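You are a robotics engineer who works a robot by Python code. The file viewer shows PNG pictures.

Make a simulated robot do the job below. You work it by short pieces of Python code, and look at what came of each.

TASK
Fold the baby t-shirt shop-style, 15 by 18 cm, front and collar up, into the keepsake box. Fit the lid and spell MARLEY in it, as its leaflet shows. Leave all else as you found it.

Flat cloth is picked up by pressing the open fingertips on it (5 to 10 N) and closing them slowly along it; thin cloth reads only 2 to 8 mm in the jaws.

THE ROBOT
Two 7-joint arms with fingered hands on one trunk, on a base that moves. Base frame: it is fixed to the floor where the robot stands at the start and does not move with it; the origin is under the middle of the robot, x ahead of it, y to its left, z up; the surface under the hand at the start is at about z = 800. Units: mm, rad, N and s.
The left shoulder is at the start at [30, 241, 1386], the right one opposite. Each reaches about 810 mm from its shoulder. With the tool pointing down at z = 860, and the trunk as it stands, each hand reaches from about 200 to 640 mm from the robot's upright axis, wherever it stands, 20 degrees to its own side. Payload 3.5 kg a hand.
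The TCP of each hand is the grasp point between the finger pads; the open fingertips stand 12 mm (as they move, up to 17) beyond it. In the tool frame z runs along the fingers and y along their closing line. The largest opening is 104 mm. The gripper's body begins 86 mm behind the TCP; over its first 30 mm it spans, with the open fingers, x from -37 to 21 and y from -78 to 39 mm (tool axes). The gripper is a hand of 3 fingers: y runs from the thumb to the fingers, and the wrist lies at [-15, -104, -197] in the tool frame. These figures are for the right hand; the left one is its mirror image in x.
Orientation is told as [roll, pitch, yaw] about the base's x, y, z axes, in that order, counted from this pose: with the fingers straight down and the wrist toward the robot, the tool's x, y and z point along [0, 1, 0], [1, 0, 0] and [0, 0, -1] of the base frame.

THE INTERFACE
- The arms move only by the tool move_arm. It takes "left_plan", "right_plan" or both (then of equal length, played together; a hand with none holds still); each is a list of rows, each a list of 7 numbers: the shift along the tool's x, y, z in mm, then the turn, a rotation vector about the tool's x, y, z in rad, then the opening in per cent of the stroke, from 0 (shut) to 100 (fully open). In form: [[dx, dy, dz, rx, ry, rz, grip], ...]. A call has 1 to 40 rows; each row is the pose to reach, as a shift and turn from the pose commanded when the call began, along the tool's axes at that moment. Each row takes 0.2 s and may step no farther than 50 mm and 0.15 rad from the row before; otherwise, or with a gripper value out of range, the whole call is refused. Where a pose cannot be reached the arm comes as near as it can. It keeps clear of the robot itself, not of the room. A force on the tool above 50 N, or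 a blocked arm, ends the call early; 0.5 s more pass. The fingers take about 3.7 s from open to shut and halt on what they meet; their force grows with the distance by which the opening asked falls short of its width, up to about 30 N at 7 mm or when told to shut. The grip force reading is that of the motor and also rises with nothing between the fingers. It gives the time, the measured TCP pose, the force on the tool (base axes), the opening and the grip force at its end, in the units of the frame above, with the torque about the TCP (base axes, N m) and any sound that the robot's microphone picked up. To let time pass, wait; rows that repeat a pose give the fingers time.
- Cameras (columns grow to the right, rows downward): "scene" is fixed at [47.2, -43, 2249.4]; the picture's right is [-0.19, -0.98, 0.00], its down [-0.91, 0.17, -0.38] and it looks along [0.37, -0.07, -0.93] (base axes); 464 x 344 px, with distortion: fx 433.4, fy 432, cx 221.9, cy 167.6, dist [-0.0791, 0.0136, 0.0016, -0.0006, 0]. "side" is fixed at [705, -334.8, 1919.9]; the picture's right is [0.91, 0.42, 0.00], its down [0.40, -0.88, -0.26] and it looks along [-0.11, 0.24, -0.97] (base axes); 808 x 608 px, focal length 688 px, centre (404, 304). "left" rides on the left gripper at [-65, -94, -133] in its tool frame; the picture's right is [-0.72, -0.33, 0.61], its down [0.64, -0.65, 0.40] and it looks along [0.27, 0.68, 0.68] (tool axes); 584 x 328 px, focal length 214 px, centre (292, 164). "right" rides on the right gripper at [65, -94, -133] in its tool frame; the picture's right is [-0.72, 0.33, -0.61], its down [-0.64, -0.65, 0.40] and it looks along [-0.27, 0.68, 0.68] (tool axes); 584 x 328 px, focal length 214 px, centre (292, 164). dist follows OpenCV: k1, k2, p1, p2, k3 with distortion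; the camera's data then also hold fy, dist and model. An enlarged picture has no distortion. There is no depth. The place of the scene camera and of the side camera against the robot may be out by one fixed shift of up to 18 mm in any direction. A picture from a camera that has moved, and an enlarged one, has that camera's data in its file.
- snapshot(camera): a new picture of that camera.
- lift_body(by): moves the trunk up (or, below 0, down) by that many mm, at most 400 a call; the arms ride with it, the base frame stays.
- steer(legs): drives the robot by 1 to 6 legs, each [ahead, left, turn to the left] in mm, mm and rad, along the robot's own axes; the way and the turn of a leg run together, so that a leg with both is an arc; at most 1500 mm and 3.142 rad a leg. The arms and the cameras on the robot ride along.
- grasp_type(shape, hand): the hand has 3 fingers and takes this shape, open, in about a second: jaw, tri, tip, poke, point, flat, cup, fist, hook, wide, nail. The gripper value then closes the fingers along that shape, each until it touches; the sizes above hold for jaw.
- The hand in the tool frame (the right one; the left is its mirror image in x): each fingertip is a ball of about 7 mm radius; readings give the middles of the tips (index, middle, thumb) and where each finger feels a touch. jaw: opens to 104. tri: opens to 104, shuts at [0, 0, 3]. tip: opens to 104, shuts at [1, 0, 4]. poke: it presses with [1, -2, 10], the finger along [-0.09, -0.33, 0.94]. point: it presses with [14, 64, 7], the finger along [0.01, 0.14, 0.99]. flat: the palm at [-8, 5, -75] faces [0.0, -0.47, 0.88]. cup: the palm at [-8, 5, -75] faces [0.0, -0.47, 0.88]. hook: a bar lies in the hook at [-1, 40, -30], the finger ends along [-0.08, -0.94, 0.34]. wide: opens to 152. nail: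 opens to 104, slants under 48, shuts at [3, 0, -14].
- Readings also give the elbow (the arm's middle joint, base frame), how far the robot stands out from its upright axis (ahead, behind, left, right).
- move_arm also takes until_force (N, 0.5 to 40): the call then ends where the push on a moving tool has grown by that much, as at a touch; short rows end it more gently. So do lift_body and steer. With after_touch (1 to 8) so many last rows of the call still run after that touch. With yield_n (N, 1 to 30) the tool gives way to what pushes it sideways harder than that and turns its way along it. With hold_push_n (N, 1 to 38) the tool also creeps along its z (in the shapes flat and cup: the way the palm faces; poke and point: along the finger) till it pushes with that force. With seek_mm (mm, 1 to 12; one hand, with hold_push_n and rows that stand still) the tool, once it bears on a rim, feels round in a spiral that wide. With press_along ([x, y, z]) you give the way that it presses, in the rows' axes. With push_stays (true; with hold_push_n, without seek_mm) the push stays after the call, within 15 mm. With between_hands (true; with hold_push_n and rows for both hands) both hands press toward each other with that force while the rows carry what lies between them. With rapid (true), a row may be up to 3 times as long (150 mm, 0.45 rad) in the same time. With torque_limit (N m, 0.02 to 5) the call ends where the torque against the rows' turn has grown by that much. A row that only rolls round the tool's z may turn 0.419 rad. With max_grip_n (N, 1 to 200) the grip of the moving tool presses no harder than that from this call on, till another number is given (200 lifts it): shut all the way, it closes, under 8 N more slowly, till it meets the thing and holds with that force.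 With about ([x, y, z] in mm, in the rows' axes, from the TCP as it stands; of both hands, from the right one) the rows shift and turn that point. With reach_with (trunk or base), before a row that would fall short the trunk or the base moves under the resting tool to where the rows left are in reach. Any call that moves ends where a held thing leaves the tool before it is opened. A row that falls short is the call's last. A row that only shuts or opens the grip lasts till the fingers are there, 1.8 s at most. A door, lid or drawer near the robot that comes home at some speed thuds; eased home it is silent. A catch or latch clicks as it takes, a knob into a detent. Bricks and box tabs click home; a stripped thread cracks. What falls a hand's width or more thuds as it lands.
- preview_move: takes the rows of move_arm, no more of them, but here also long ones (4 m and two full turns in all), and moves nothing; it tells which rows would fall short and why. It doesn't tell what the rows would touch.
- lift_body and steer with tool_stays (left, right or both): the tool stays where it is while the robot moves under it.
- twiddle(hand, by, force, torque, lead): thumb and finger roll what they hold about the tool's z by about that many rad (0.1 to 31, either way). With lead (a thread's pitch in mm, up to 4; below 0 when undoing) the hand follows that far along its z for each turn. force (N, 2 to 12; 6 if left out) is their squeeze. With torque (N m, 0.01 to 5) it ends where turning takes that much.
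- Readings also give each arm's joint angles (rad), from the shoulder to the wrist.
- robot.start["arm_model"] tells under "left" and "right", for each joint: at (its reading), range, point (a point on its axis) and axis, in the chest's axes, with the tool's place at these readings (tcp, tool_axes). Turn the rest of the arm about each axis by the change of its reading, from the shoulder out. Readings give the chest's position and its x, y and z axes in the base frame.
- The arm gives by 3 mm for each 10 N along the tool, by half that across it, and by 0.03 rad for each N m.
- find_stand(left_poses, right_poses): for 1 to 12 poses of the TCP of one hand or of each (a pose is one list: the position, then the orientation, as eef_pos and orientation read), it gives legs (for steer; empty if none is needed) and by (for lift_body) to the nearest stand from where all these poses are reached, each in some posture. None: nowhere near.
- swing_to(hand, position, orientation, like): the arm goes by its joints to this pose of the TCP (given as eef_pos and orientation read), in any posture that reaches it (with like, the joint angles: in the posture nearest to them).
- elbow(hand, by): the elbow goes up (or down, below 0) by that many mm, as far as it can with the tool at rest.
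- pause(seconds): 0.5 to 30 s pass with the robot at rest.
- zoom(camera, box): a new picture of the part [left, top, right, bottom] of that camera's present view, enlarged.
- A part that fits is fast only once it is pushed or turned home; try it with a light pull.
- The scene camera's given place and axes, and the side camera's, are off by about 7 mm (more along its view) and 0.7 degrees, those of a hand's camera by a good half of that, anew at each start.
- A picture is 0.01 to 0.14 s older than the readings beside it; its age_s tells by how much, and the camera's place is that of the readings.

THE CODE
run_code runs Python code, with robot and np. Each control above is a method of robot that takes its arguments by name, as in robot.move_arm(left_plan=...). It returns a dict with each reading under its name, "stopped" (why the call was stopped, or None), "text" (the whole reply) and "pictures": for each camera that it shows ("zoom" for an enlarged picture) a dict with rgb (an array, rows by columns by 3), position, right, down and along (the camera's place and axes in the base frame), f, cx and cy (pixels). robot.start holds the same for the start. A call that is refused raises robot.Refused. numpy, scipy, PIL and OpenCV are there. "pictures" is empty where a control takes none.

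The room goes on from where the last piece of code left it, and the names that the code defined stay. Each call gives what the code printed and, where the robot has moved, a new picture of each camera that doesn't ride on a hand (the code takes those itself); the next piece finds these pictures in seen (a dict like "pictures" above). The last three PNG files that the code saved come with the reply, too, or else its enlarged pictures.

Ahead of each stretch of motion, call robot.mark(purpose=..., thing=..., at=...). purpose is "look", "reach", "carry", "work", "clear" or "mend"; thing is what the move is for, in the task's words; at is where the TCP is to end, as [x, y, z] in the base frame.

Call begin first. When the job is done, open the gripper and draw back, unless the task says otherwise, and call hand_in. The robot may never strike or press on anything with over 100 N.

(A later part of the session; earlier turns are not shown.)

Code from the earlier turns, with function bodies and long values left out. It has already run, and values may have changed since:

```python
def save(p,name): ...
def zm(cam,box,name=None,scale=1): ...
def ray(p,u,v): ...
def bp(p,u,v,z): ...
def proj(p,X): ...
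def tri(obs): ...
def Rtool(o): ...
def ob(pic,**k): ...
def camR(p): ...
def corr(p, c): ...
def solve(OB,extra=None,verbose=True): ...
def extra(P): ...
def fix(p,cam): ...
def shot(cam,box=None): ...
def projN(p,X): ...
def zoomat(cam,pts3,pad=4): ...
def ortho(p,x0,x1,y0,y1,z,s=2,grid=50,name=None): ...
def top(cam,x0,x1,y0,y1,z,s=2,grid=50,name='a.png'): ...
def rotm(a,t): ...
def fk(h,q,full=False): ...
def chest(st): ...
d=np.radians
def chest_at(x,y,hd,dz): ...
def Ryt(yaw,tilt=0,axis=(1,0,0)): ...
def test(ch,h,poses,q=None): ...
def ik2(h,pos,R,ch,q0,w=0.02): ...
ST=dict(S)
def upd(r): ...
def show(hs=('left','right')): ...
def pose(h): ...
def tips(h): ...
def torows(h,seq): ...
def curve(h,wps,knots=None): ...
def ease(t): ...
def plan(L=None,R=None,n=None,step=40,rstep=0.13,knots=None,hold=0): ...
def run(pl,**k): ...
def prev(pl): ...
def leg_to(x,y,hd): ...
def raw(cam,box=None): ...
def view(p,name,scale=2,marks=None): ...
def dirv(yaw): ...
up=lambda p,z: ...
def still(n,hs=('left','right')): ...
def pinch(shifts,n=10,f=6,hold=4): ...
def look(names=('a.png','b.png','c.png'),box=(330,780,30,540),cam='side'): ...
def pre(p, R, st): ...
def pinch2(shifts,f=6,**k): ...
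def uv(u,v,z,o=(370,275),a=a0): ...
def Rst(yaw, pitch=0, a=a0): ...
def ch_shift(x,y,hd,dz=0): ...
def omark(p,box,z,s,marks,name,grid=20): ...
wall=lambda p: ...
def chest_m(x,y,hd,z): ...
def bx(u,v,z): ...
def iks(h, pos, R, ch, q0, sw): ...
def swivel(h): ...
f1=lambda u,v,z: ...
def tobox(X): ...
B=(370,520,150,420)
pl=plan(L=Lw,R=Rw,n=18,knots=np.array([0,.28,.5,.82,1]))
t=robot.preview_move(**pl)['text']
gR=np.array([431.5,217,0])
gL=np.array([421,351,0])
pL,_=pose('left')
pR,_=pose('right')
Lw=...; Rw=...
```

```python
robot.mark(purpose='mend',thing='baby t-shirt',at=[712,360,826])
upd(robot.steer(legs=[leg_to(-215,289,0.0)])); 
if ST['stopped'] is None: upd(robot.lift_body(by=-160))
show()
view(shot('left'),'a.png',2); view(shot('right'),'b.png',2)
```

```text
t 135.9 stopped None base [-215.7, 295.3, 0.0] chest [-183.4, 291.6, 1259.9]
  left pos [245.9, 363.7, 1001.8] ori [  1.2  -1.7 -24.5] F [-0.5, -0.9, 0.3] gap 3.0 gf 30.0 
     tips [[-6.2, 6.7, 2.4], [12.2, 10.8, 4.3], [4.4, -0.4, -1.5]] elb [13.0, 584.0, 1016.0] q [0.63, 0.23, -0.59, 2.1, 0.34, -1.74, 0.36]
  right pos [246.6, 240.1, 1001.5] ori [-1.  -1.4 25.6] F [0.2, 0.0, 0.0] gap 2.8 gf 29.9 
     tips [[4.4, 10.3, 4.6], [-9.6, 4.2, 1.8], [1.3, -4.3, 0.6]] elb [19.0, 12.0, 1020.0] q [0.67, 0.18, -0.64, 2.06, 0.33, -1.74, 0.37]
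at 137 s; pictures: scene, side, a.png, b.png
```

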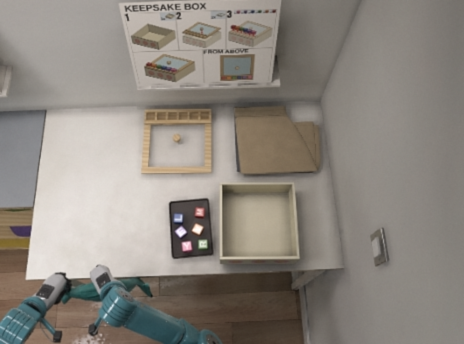

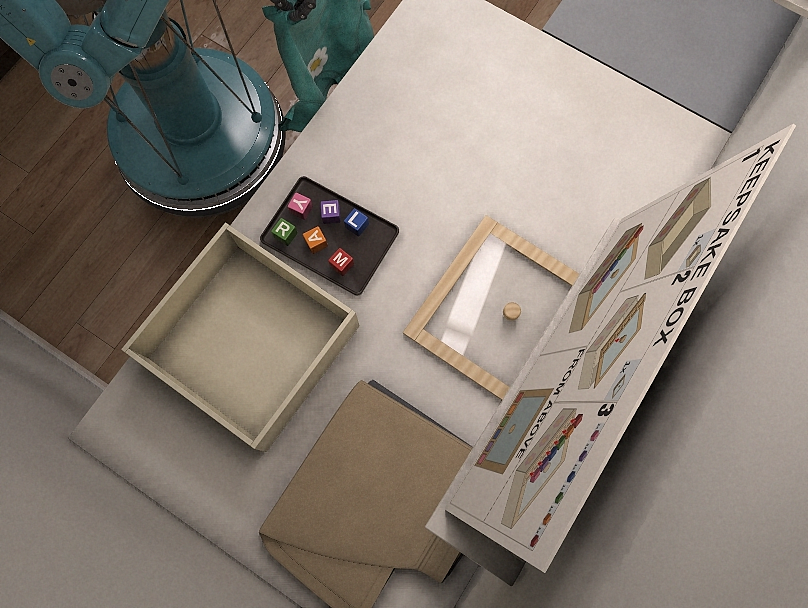

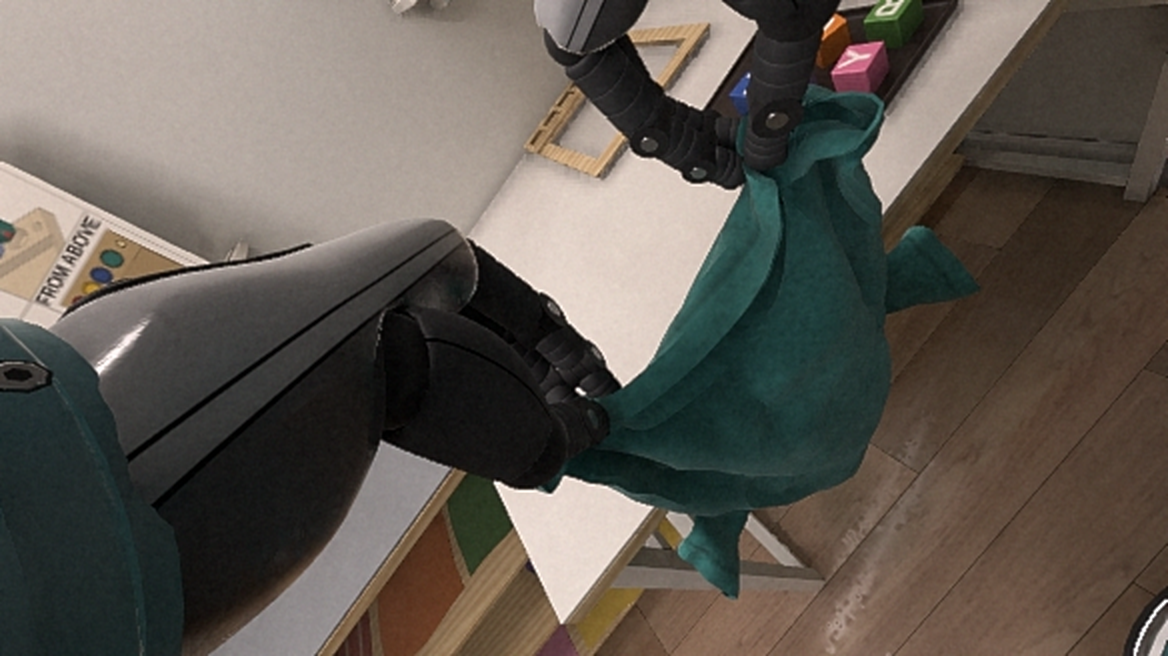

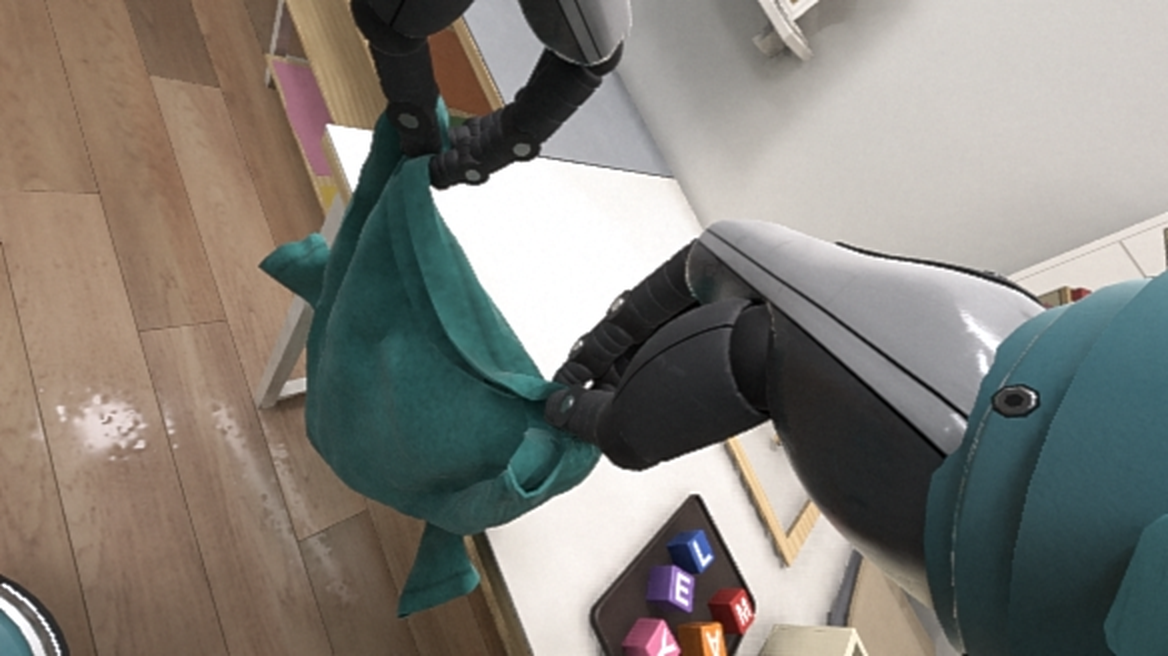

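```python
upd(robot.steer(legs=[leg_to(100,293,0.0)])); show()
pL,_=pose('left');pR,_=pose('right')
path=[(625,940,3),(680,875,8),(712,826,12)]
Lw=[([x,360,z],Rst(-25,p,0),0) for x,z,p in path];Rw=[([x,234,z],Rst(25,p,0),0) for x,z,p in path]
pl=plan(L=Lw,R=Rw,n=12); t=robot.preview_move(**pl)['text']; print(t)
top('side',280,780,30,540,803,2,50,'a.png')
if t.startswith('every row') and ST['stopped'] is None:
    run(pl); show()
    top('side',280,780,30,540,803,2,50,'b.png');top('scene',280,780,30,540,803,2,50,'c.png')
```

```text
t 139.9 stopped None base [99.1, 287.8, -0.009] chest [130.8, 286.6, 1259.8]
  left pos [560.4, 355.8, 1000.3] ori [  1.2  -1.5 -24.9] F [-0.6, -1.0, -1.2] gap 3.0 gf 29.7 
     tips [[-6.2, 6.7, 2.4], [12.2, 10.8, 4.3], [4.4, -0.4, -1.5]] elb [328.0, 577.0, 1016.0] q [0.63, 0.23, -0.59, 2.1, 0.34, -1.74, 0.36]
  right pos [559.9, 232.1, 1000.2] ori [-1.  -1.2 25.2] F [-0.2, 0.0, -0.3] gap 2.8 gf 29.9 
     tips [[4.4, 10.3, 4.6], [-9.6, 4.2, 1.8], [1.3, -4.3, 0.6]] elb [330.0, 5.0, 1019.0] q [0.66, 0.18, -0.64, 2.06, 0.33, -1.74, 0.37]
every row is in reach
left fingertips at the last pose, as now bent (base frame): [[715.0, 351.0, 823.0], [725.0, 367.0, 820.0], [713.0, 364.0, 827.0]]
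right fingertips at the last pose, as now bent (base frame): [[718.0, 242.0, 821.0], [719.0, 226.0, 823.0], [707.0, 234.0, 826.0]]
t 143.1 stopped None base [99.5, 287.8, -0.009] chest [130.8, 286.4, 1259.5]
  left pos [712.2, 360.0, 826.4] ori [ -5.   10.5 -25.6] F [-1.2, -2.3, 0.1] gap 3.0 gf 30.1 
     tips [[-6.2, 6.7, 2.4], [12.2, 10.8, 4.3], [4.4, -0.4, -1.5]] elb [407.0, 508.0, 1092.0] q [1.01, 0.01, -0.66, 0.65, 0.63, -1.0, -0.06]
  right pos [712.0, 234.0, 826.4] ori [ 5.1 10.6 25.4] F [-0.7, -0.2, 2.2] gap 2.8 gf 30.2 
     tips [[4.4, 10.3, 4.6], [-9.6, 4.2, 1.8], [1.3, -4.3, 0.6]] elb [410.0, 90.0, 1111.0] q [1.07, -0.1, -0.68, 0.48, 0.64, -0.94, -0.08]
at 143 s; pictures: scene, side, a.png, b.png, c.png
```

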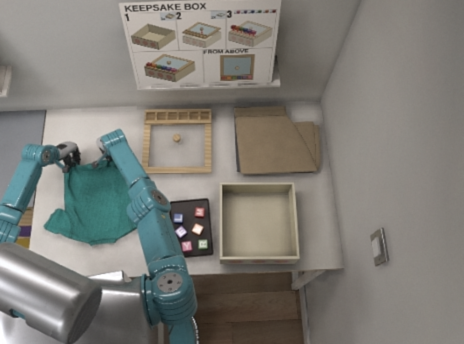

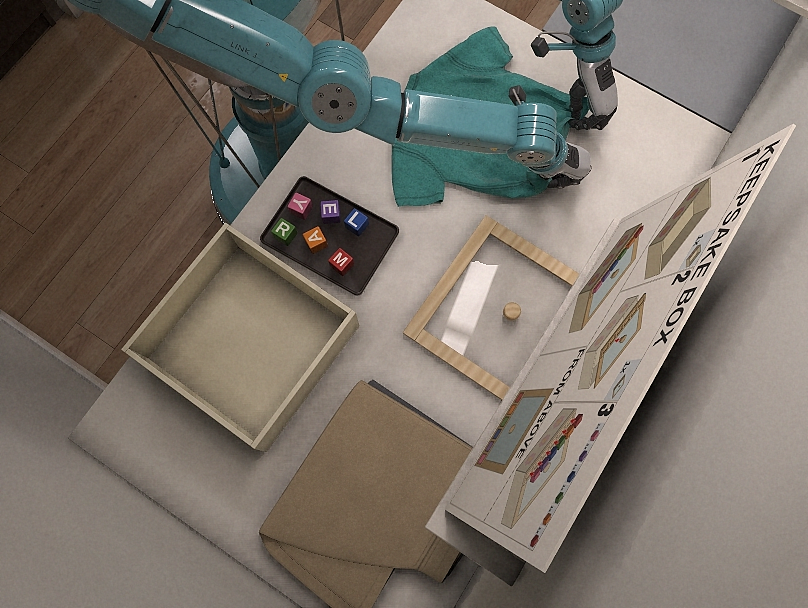

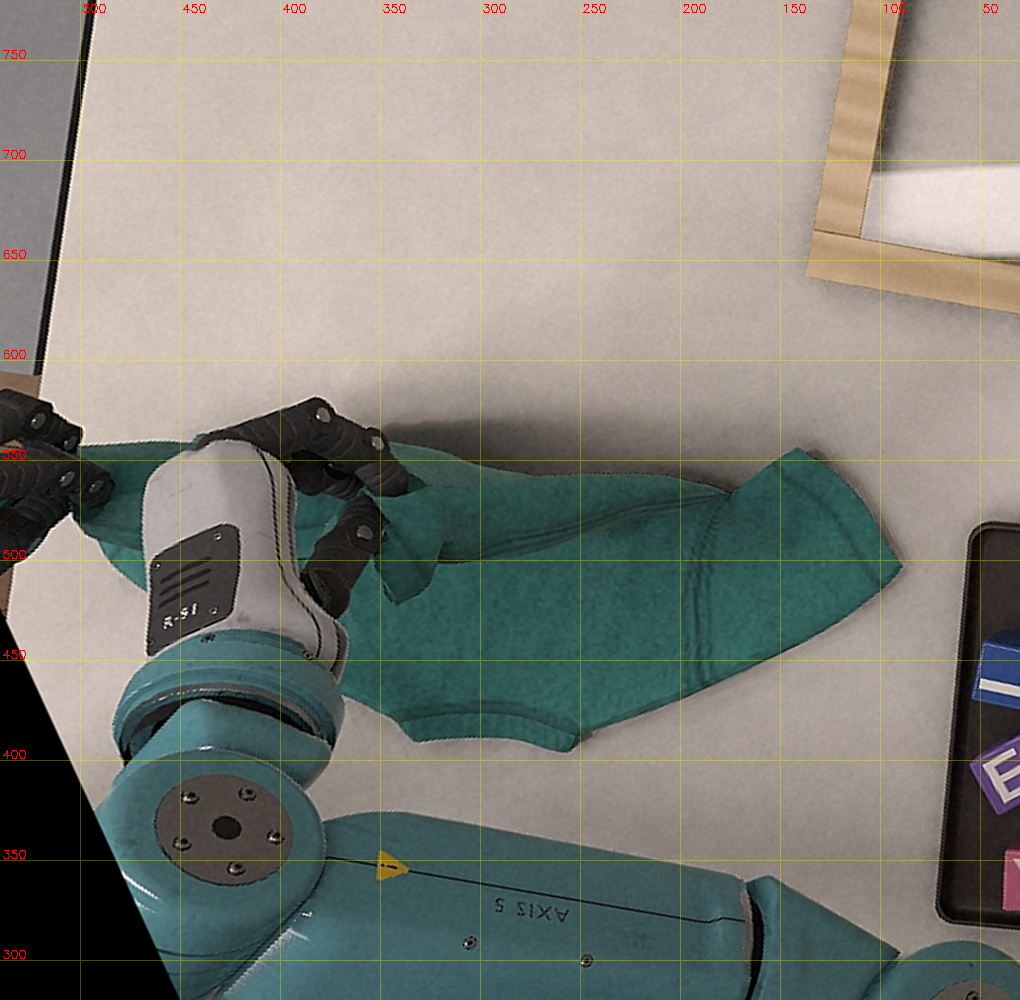

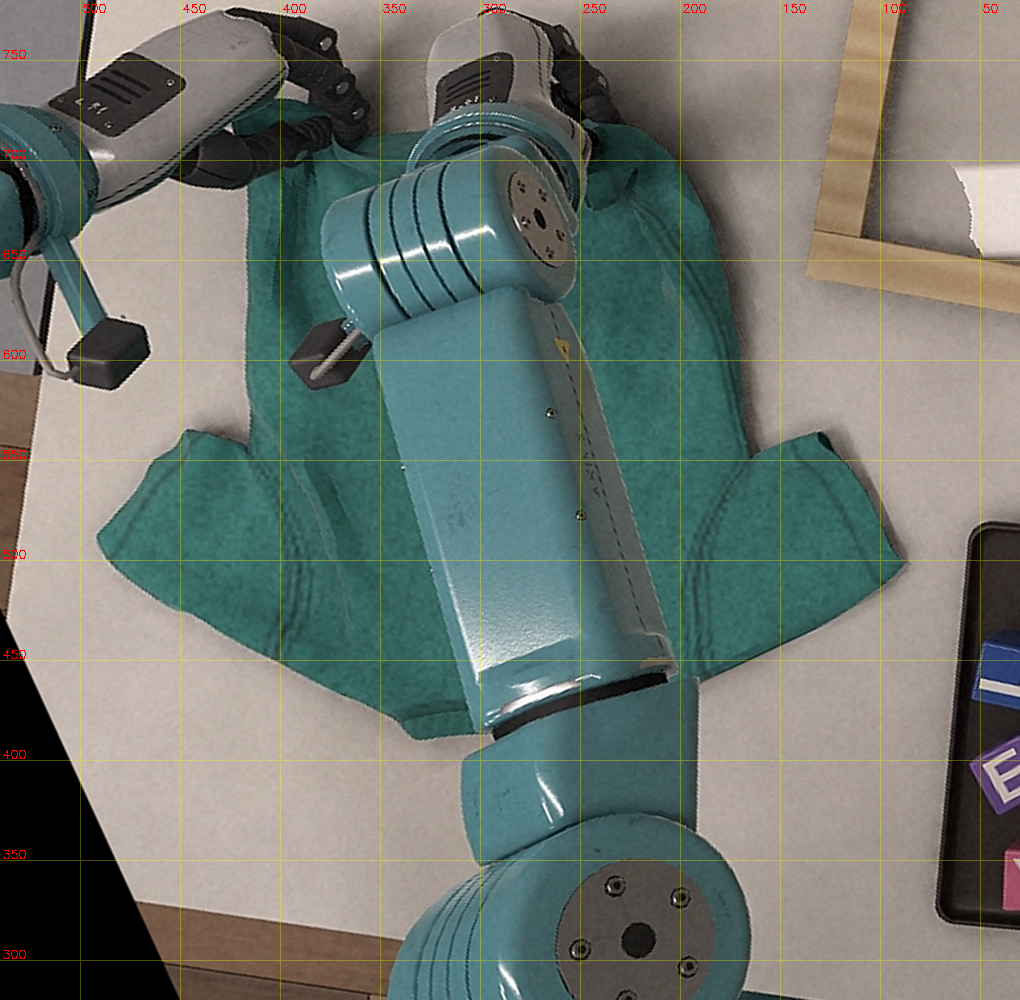

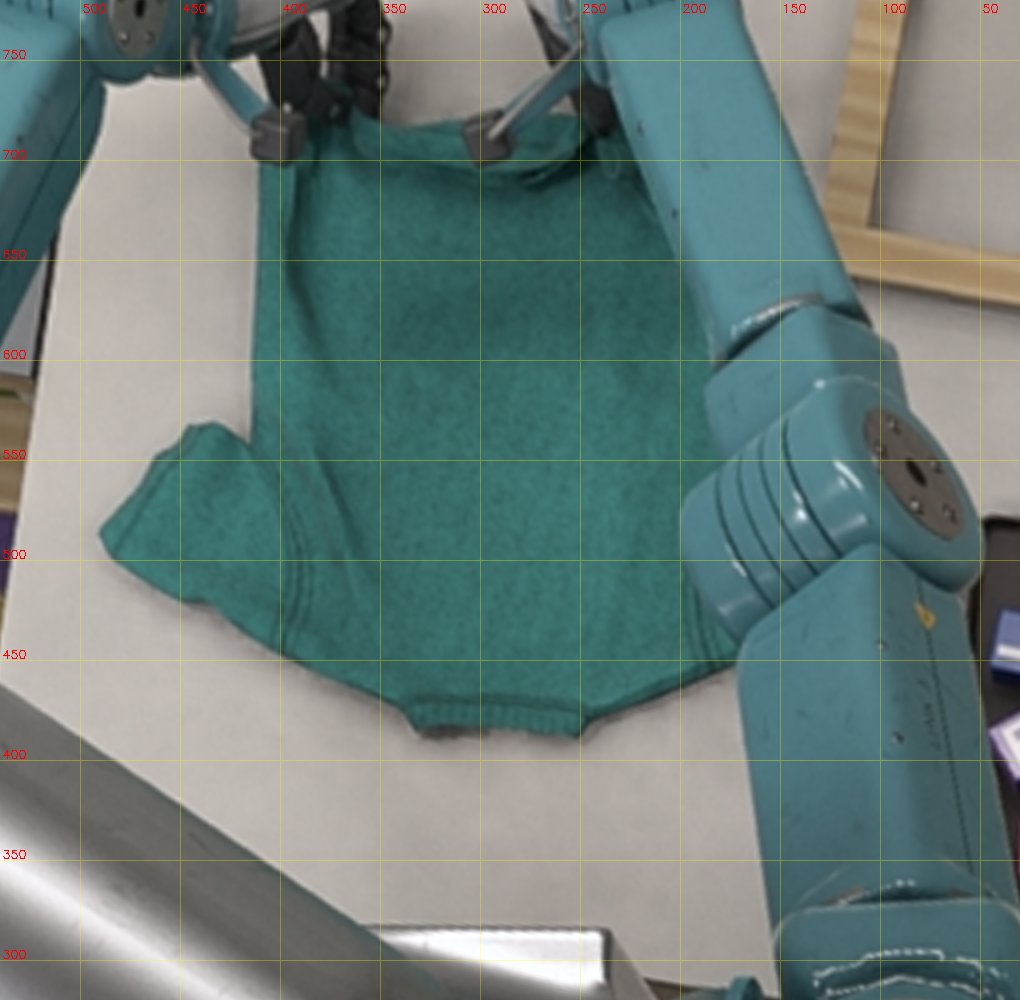

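```python
view(shot('left'),'a.png',2); view(shot('right'),'b.png',2)
view(zoomat('scene',[[390,230,803],[450,360,803],[390,360,803],[450,230,803]]),'c.png',2)
```

```text
at 143 s; pictures: a.png, b.png, c.png
```

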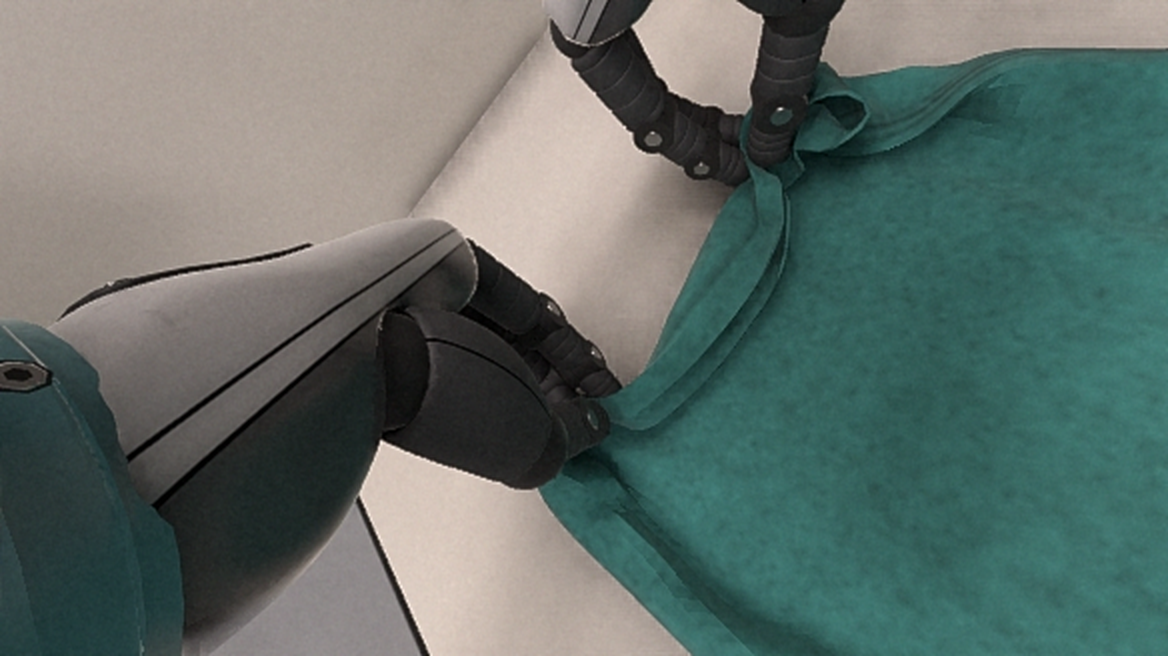

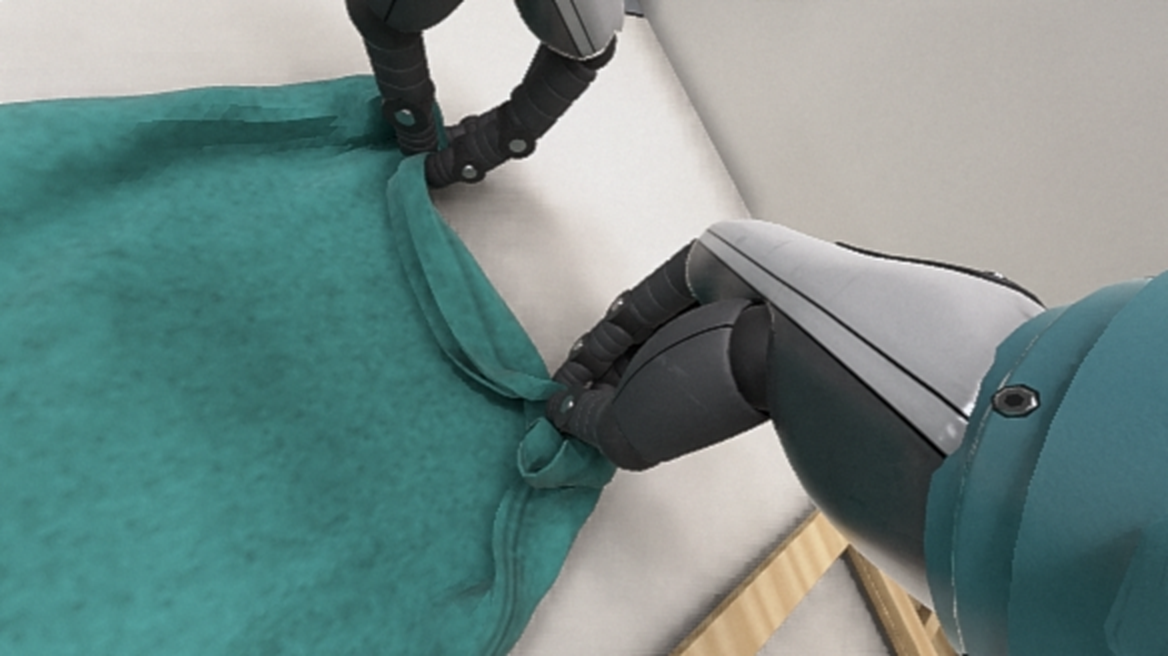

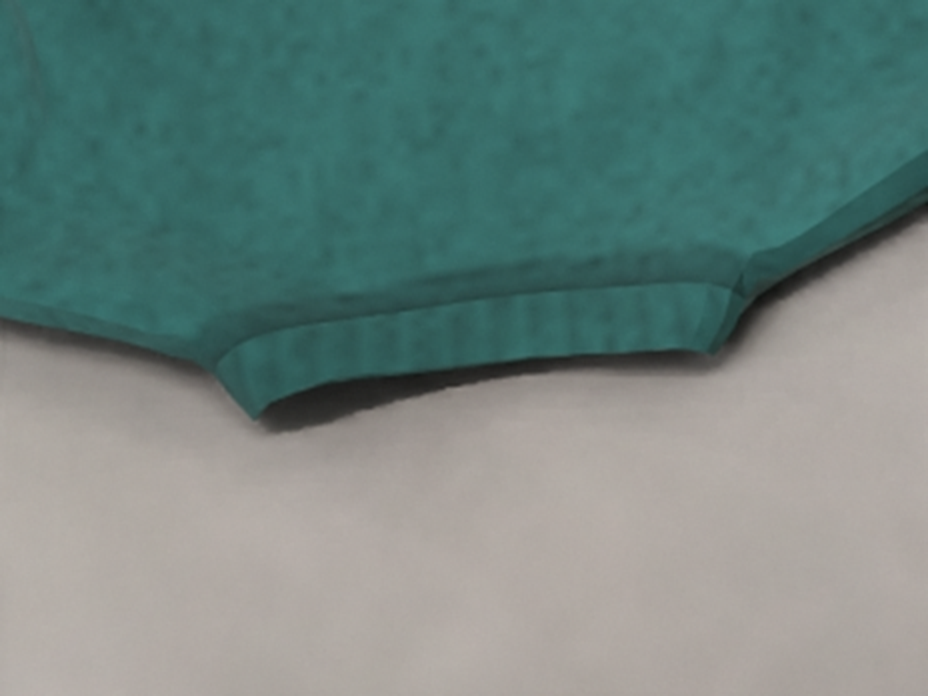

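```python
path=[(714,0,825,9,16),(722,2,819,2,22),(750,14,819,-7,22),(778,30,821,-14,22)]
Lw=[([x,360+w,z],Rst(-25,p,0),g) for x,w,z,p,g in path];Rw=[([x,234-w,z],Rst(25,p,0),g) for x,w,z,p,g in path]
pl=plan(L=Lw,R=Rw,n=18,knots=np.array([0,.25,.48,.75,1])); t=robot.preview_move(**pl)['text']; print(t)
if t.startswith('every row'):
    robot.mark(purpose='mend',thing='baby t-shirt',at=[778,390,821])
    run(pl); show()
    view(shot('left'),'a.png',2); view(shot('right'),'b.png',2); top('scene',380,820,30,540,803,2,50,'c.png')
```

```text
every row is in reach
left fingertips at the last pose, as now bent (base frame): [[782.0, 382.0, 819.0], [792.0, 397.0, 820.0], [778.0, 394.0, 822.0]]
right fingertips at the last pose, as now bent (base frame): [[786.0, 213.0, 819.0], [786.0, 196.0, 821.0], [774.0, 204.0, 819.0]]
t 147.3 stopped None base [99.5, 287.8, -0.009] chest [131.2, 286.4, 1258.4]
  left pos [777.7, 390.4, 820.1] ori [  5.7 -12.4 -25.4] F [0.3, -0.7, -0.9] gap 23.0 gf 0.1 
     tips [[-6.0, 18.2, 4.4], [11.1, 17.8, 3.7], [0.0, -19.5, 2.3]] elb [388.0, 531.0, 1065.0] q [0.9, 0.08, -0.68, 0.7, 0.49, -0.52, -0.08]
  right pos [778.4, 204.1, 820.9] ori [ -5.9 -12.5  25.7] F [1.2, 0.3, -1.3] gap 22.5 gf 0.1 
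     tips [[6.2, 18.3, 4.2], [-10.2, 18.0, 3.9], [-0.1, -18.7, 3.5]] elb [399.0, 54.0, 1086.0] q [1.01, 0.04, -0.96, 0.58, 0.6, -0.44, 0.08]
at 147 s; pictures: scene, side, a.png, b.png, c.png
```

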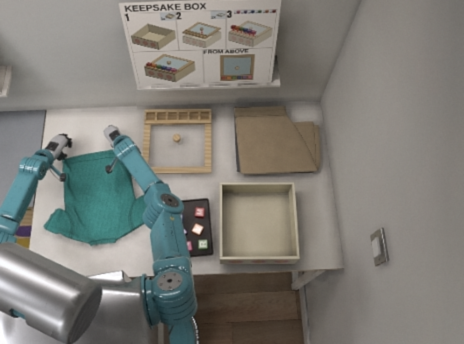

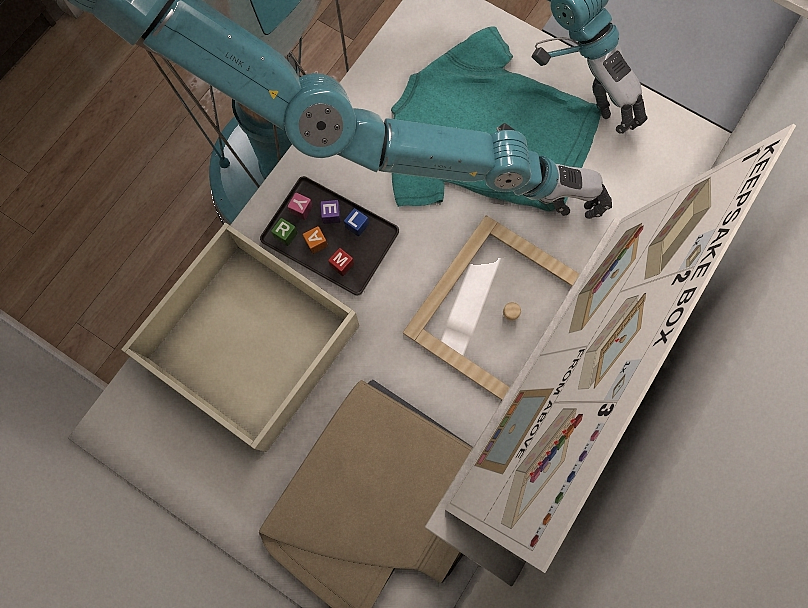

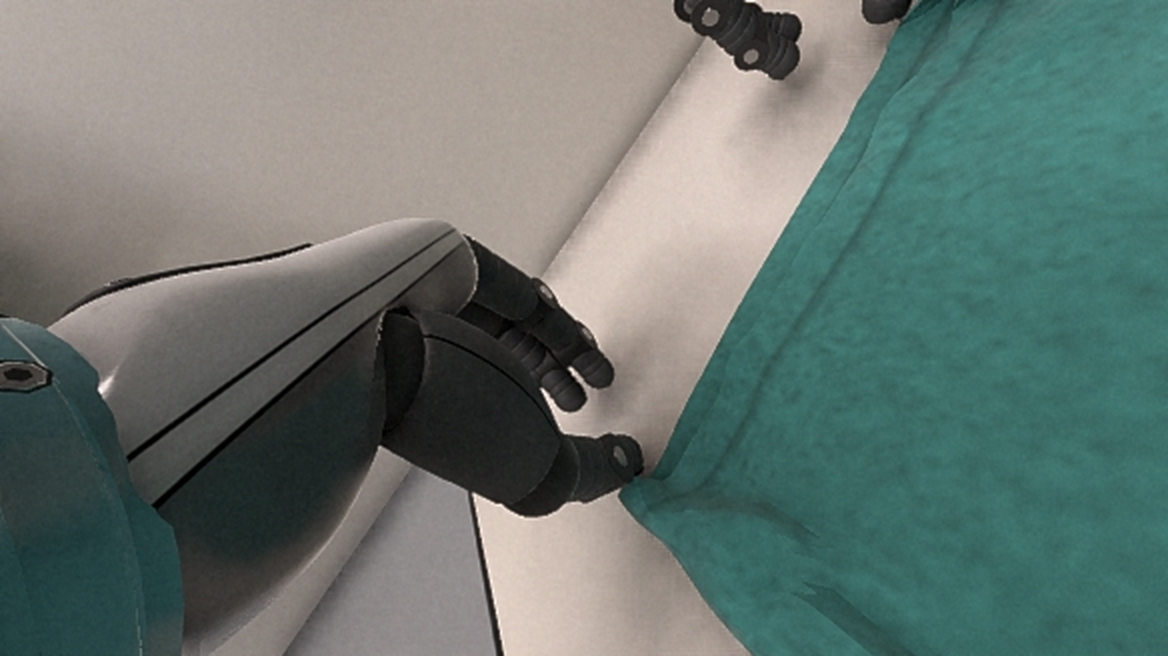

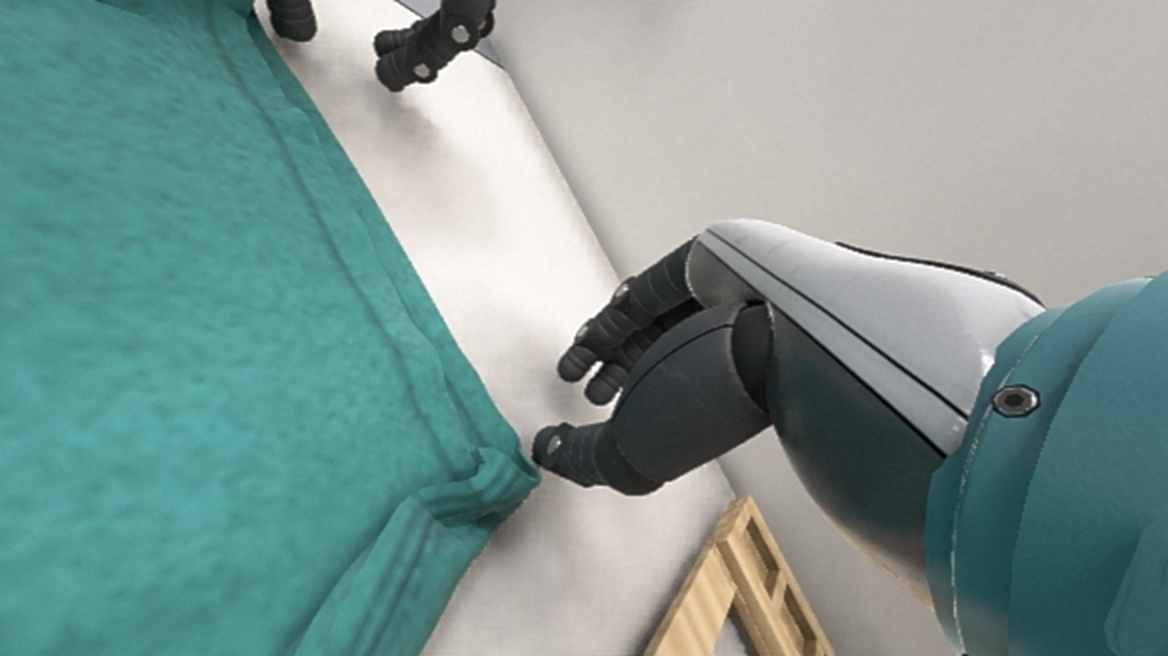

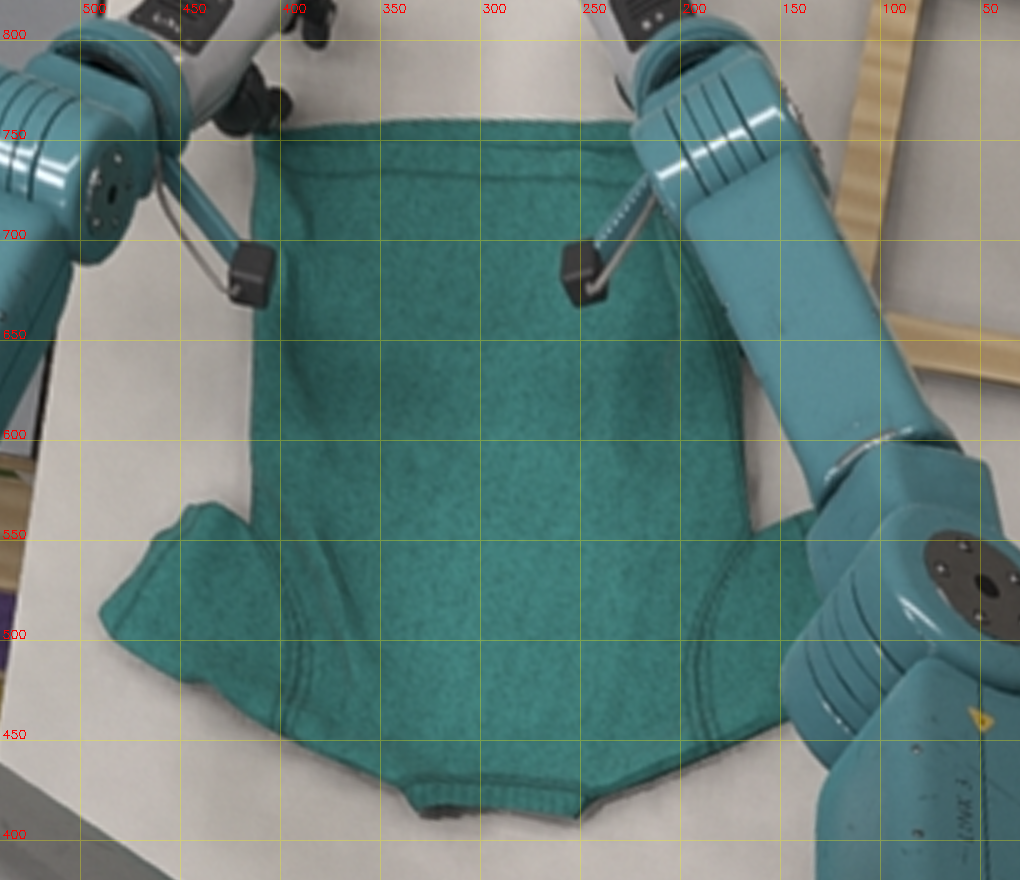

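```python
st5=(124,335,d(10))
pL,RL=pre([517,462,927],Ryt(-81),st5); pR,RR=pre([730,400,927],Ryt(76),st5); print(pL,pR)
Lw=[([690,400,890],Ryt(-50),26),(pL,RL,30)]
Rw=[([765,215,890],Ryt(42),22),(pR,RR,22)]
pl=plan(L=Lw,R=Rw,knots=np.array([0,.42,1])); t=robot.preview_move(**pl)['text']; print(t)
if t.startswith('every row'):
    robot.mark(purpose='reach',thing='baby t-shirt',at=[517,462,845])
    run(pl); upd(robot.steer(legs=[leg_to(*st5)])); 
    if ST['stopped'] is None: upd(robot.lift_body(by=-80))
    show(); look(cam='side',box=(380,820,30,540))
```

```text
[509.1 340.9 927. ] [707.2 241.1 927. ]
every row is in reach
left fingertips at the last pose, as now bent (base frame): [[502.0, 323.0, 923.0], [519.0, 322.0, 923.0], [509.0, 359.0, 924.0]]
right fingertips at the last pose, as now bent (base frame): [[709.0, 260.0, 923.0], [724.0, 253.0, 923.0], [699.0, 224.0, 924.0]]
t 153.6 stopped None base [121.3, 333.1, 0.176] chest [174.9, 343.8, 1180.1]
  left pos [516.2, 462.7, 848.3] ori [  0.3   0.4 -80.8] F [0.8, -1.0, 0.5] gap 32.0 gf 0.1 
     tips [[-5.9, 23.5, 4.7], [11.2, 22.9, 3.7], [-0.3, -23.8, 2.5]] elb [311.0, 746.0, 975.0] q [0.82, 0.52, -0.86, 1.9, 1.22, -1.36, -0.59]
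  right pos [729.0, 401.0, 848.4] ori [-0.2  0.2 75.8] F [-0.5, 0.4, 0.5] gap 22.5 gf 0.1 
     tips [[6.2, 18.3, 4.2], [-10.2, 18.0, 3.9], [-0.1, -18.7, 3.5]] elb [488.0, 141.0, 1011.0] q [1.06, 0.1, -0.62, 1.03, 0.95, -1.28, -0.69]
at 154 s; pictures: scene, side, a.png, b.png, c.png
```

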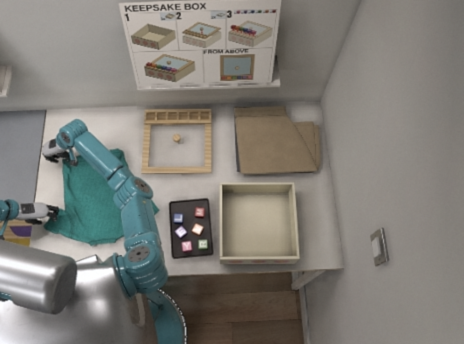

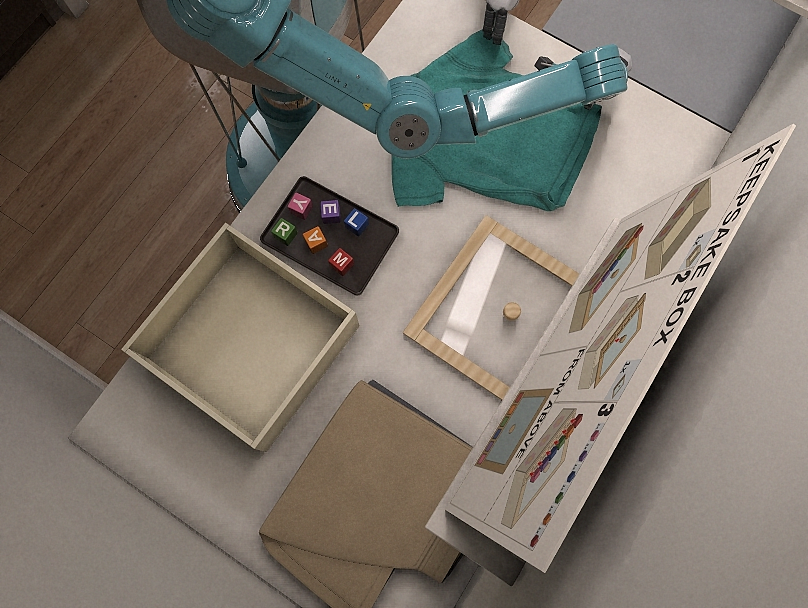

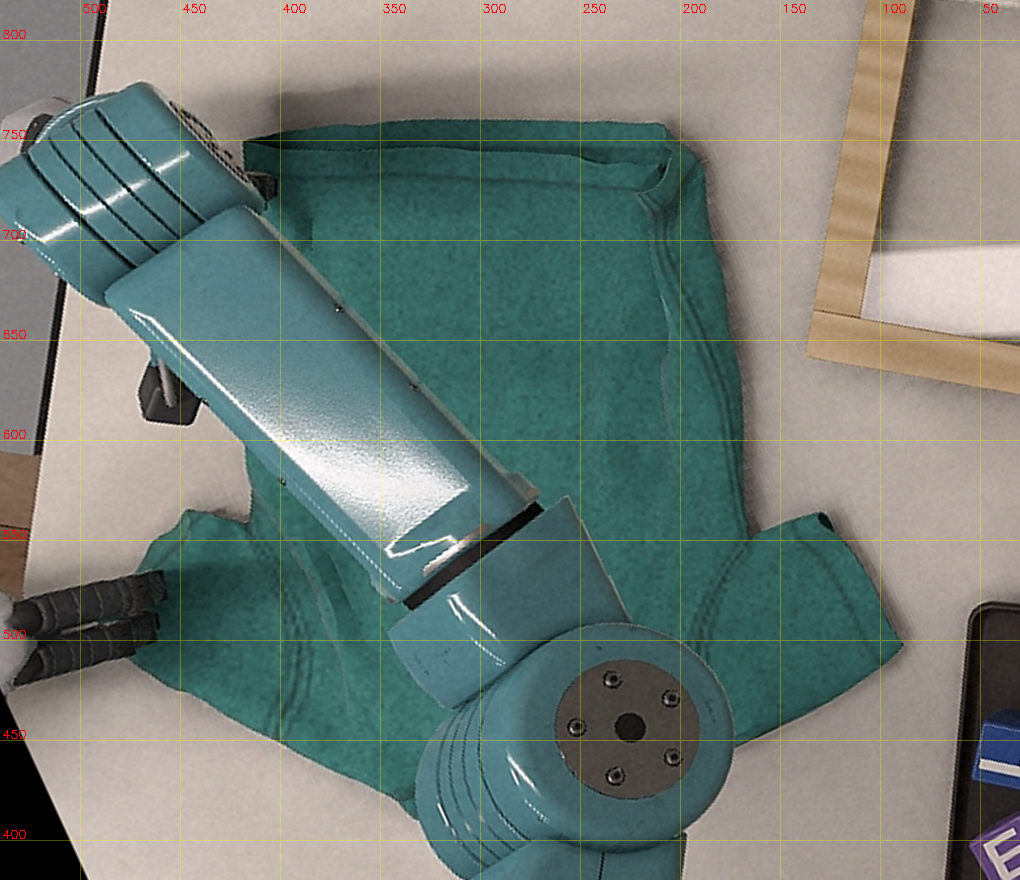

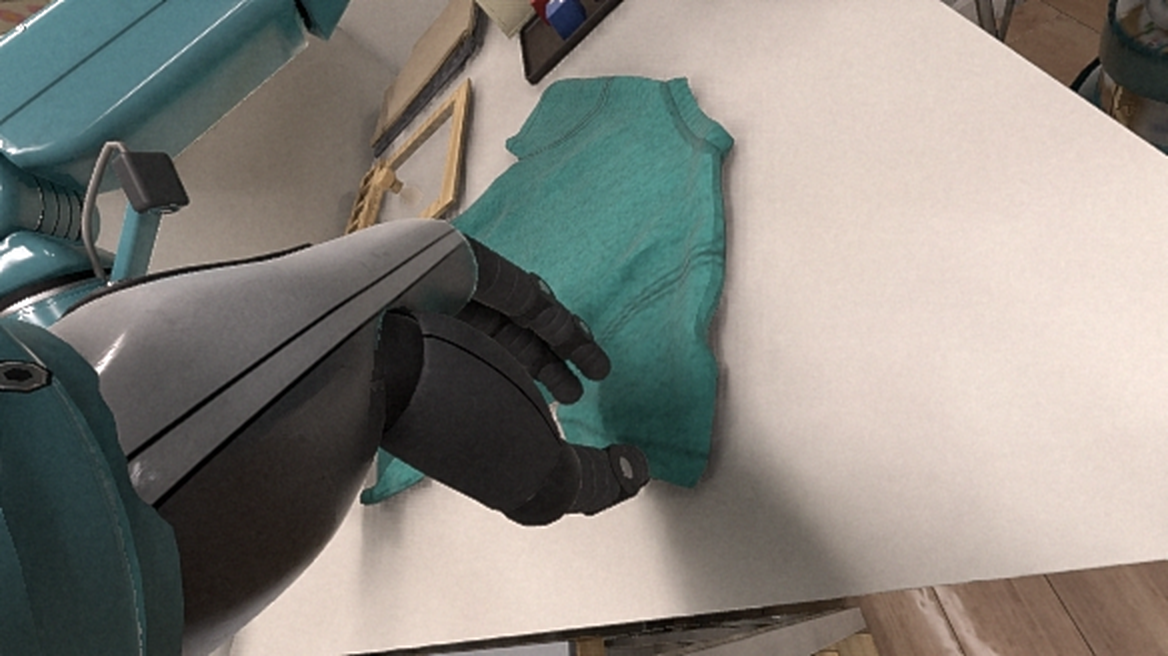

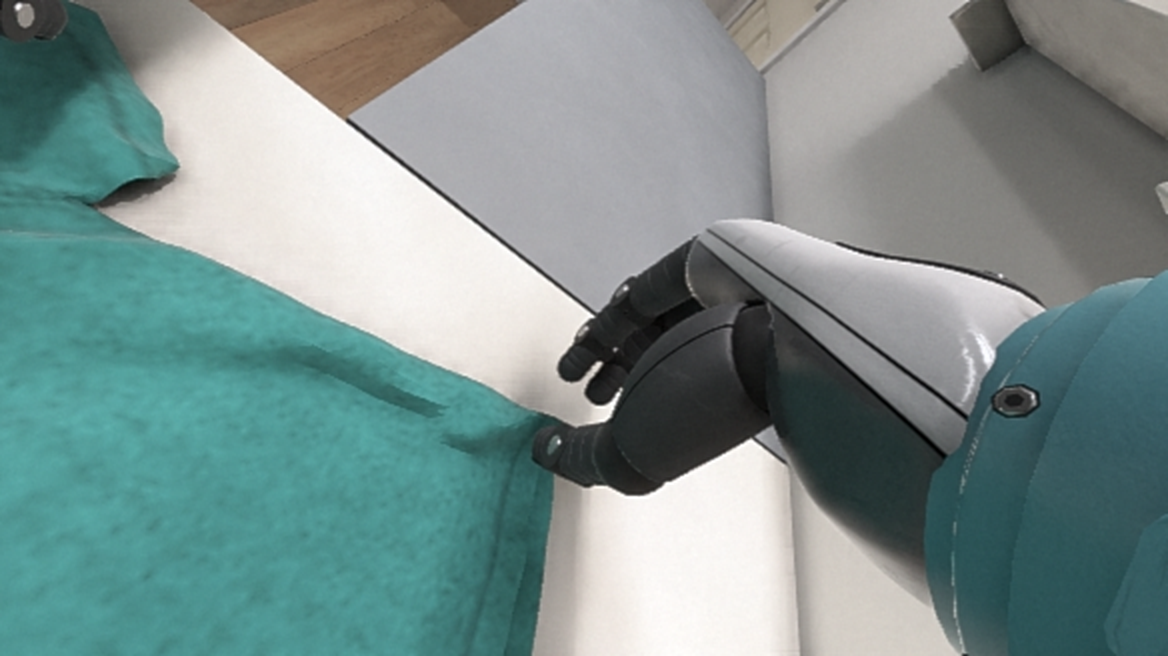

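```python
show()
```

```text
t 153.6 stopped None base [121.3, 333.1, 0.176] chest [174.9, 343.8, 1180.1]
  left pos [516.2, 462.7, 848.3] ori [  0.3   0.4 -80.8] F [0.8, -1.0, 0.5] gap 32.0 gf 0.1 
     tips [[-5.9, 23.5, 4.7], [11.2, 22.9, 3.7], [-0.3, -23.8, 2.5]] elb [311.0, 746.0, 975.0] q [0.82, 0.52, -0.86, 1.9, 1.22, -1.36, -0.59]
  right pos [729.0, 401.0, 848.4] ori [-0.2  0.2 75.8] F [-0.5, 0.4, 0.5] gap 22.5 gf 0.1 
     tips [[6.2, 18.3, 4.2], [-10.2, 18.0, 3.9], [-0.1, -18.7, 3.5]] elb [488.0, 141.0, 1011.0] q [1.06, 0.1, -0.62, 1.03, 0.95, -1.28, -0.69]
at 154 s; pictures: none, as the robot has not moved
```

```python
look(cam='side',box=(360,800,40,540))
```

```text
at 154 s; pictures: a.png, b.png, c.png
```

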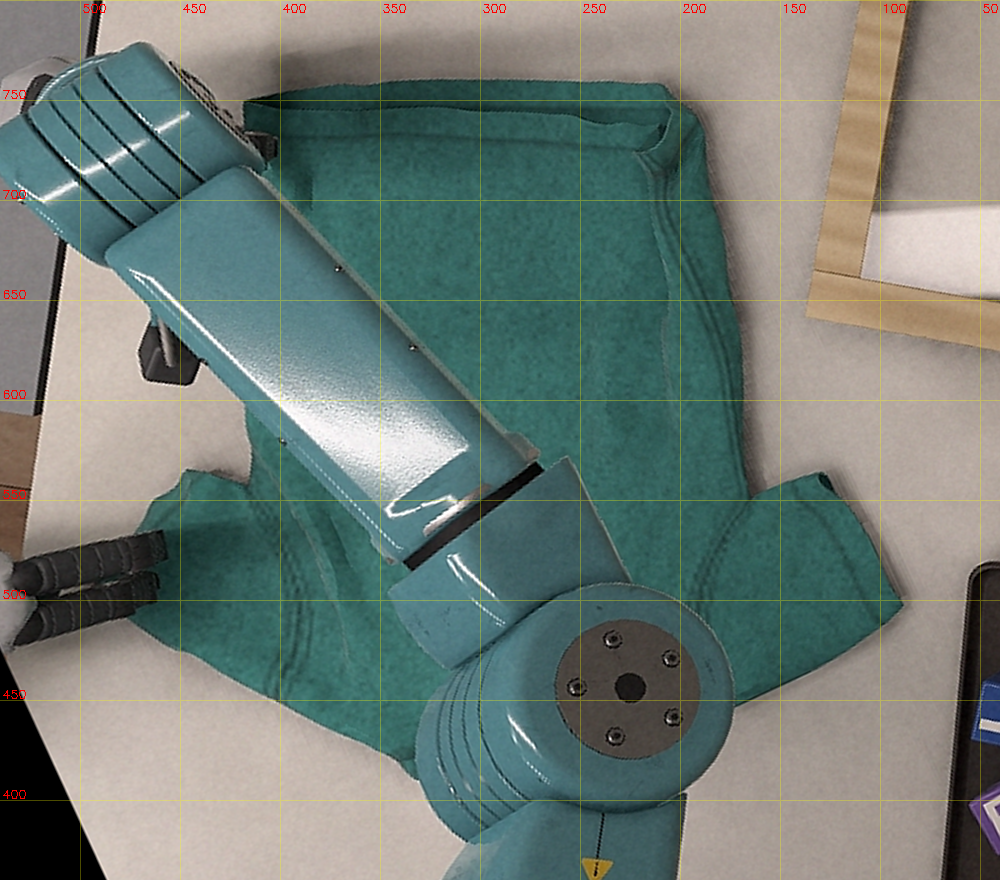

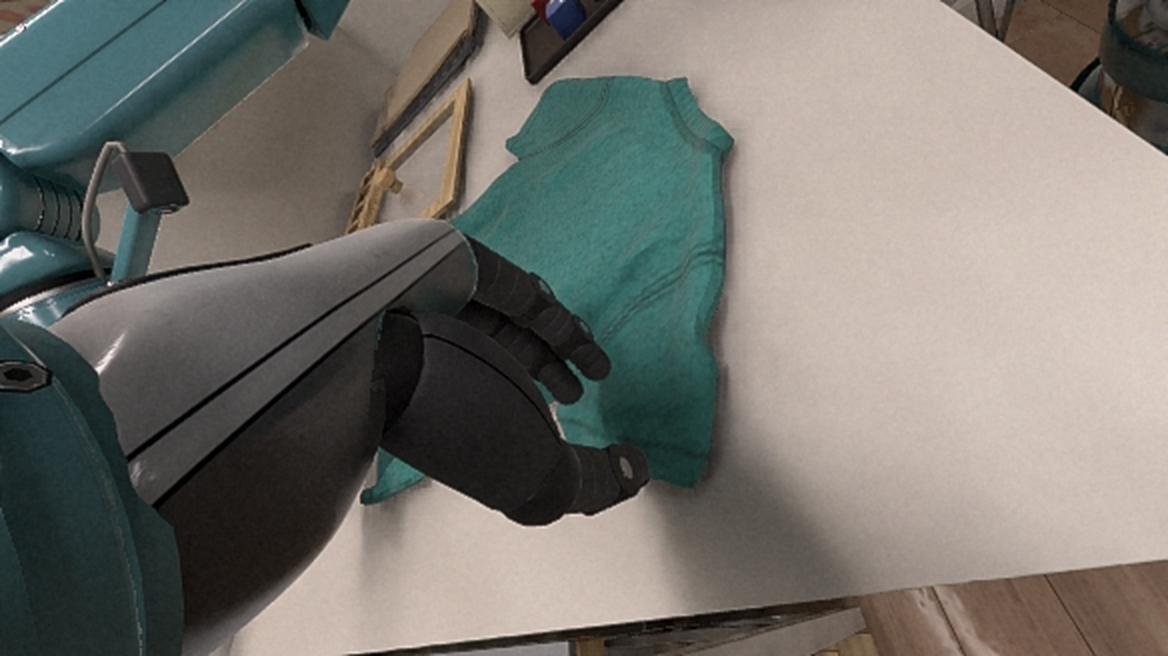

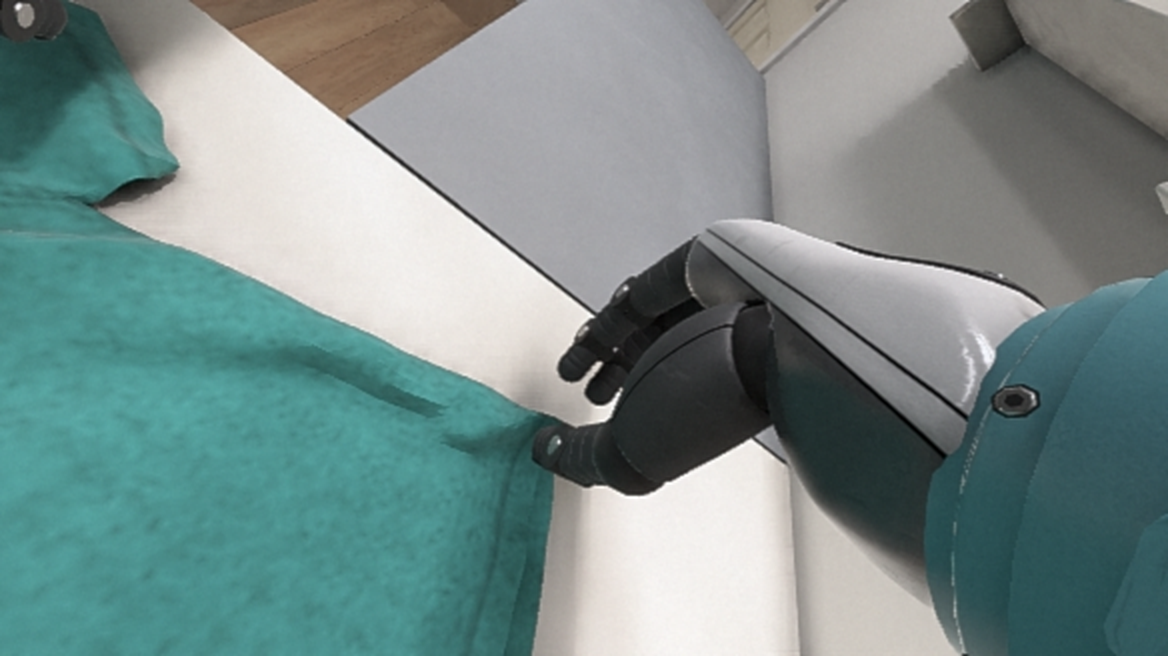

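```python
print(tips('left').round(1)); print(tips('right').round(1))
pr=shot('right'); pl_=shot('left')
omark(pr,(500,800,280,520),805,3,list(tips('right'))+list(tips('left')),'a.png')
omark(pl_,(380,680,260,540),805,3,list(tips('left')),'b.png')
top('scene',360,800,40,540,803,2,50,'c.png');
```

```text
[[514.2 438.6 843.4]
 [530.9 441.9 844.5]
 [512.1 486.2 846. ]]
[[727.5 420.2 844.1]
 [743.3 415.9 844.5]
 [724.5 382.8 845. ]]
at 154 s; pictures: a.png, b.png, c.png
```

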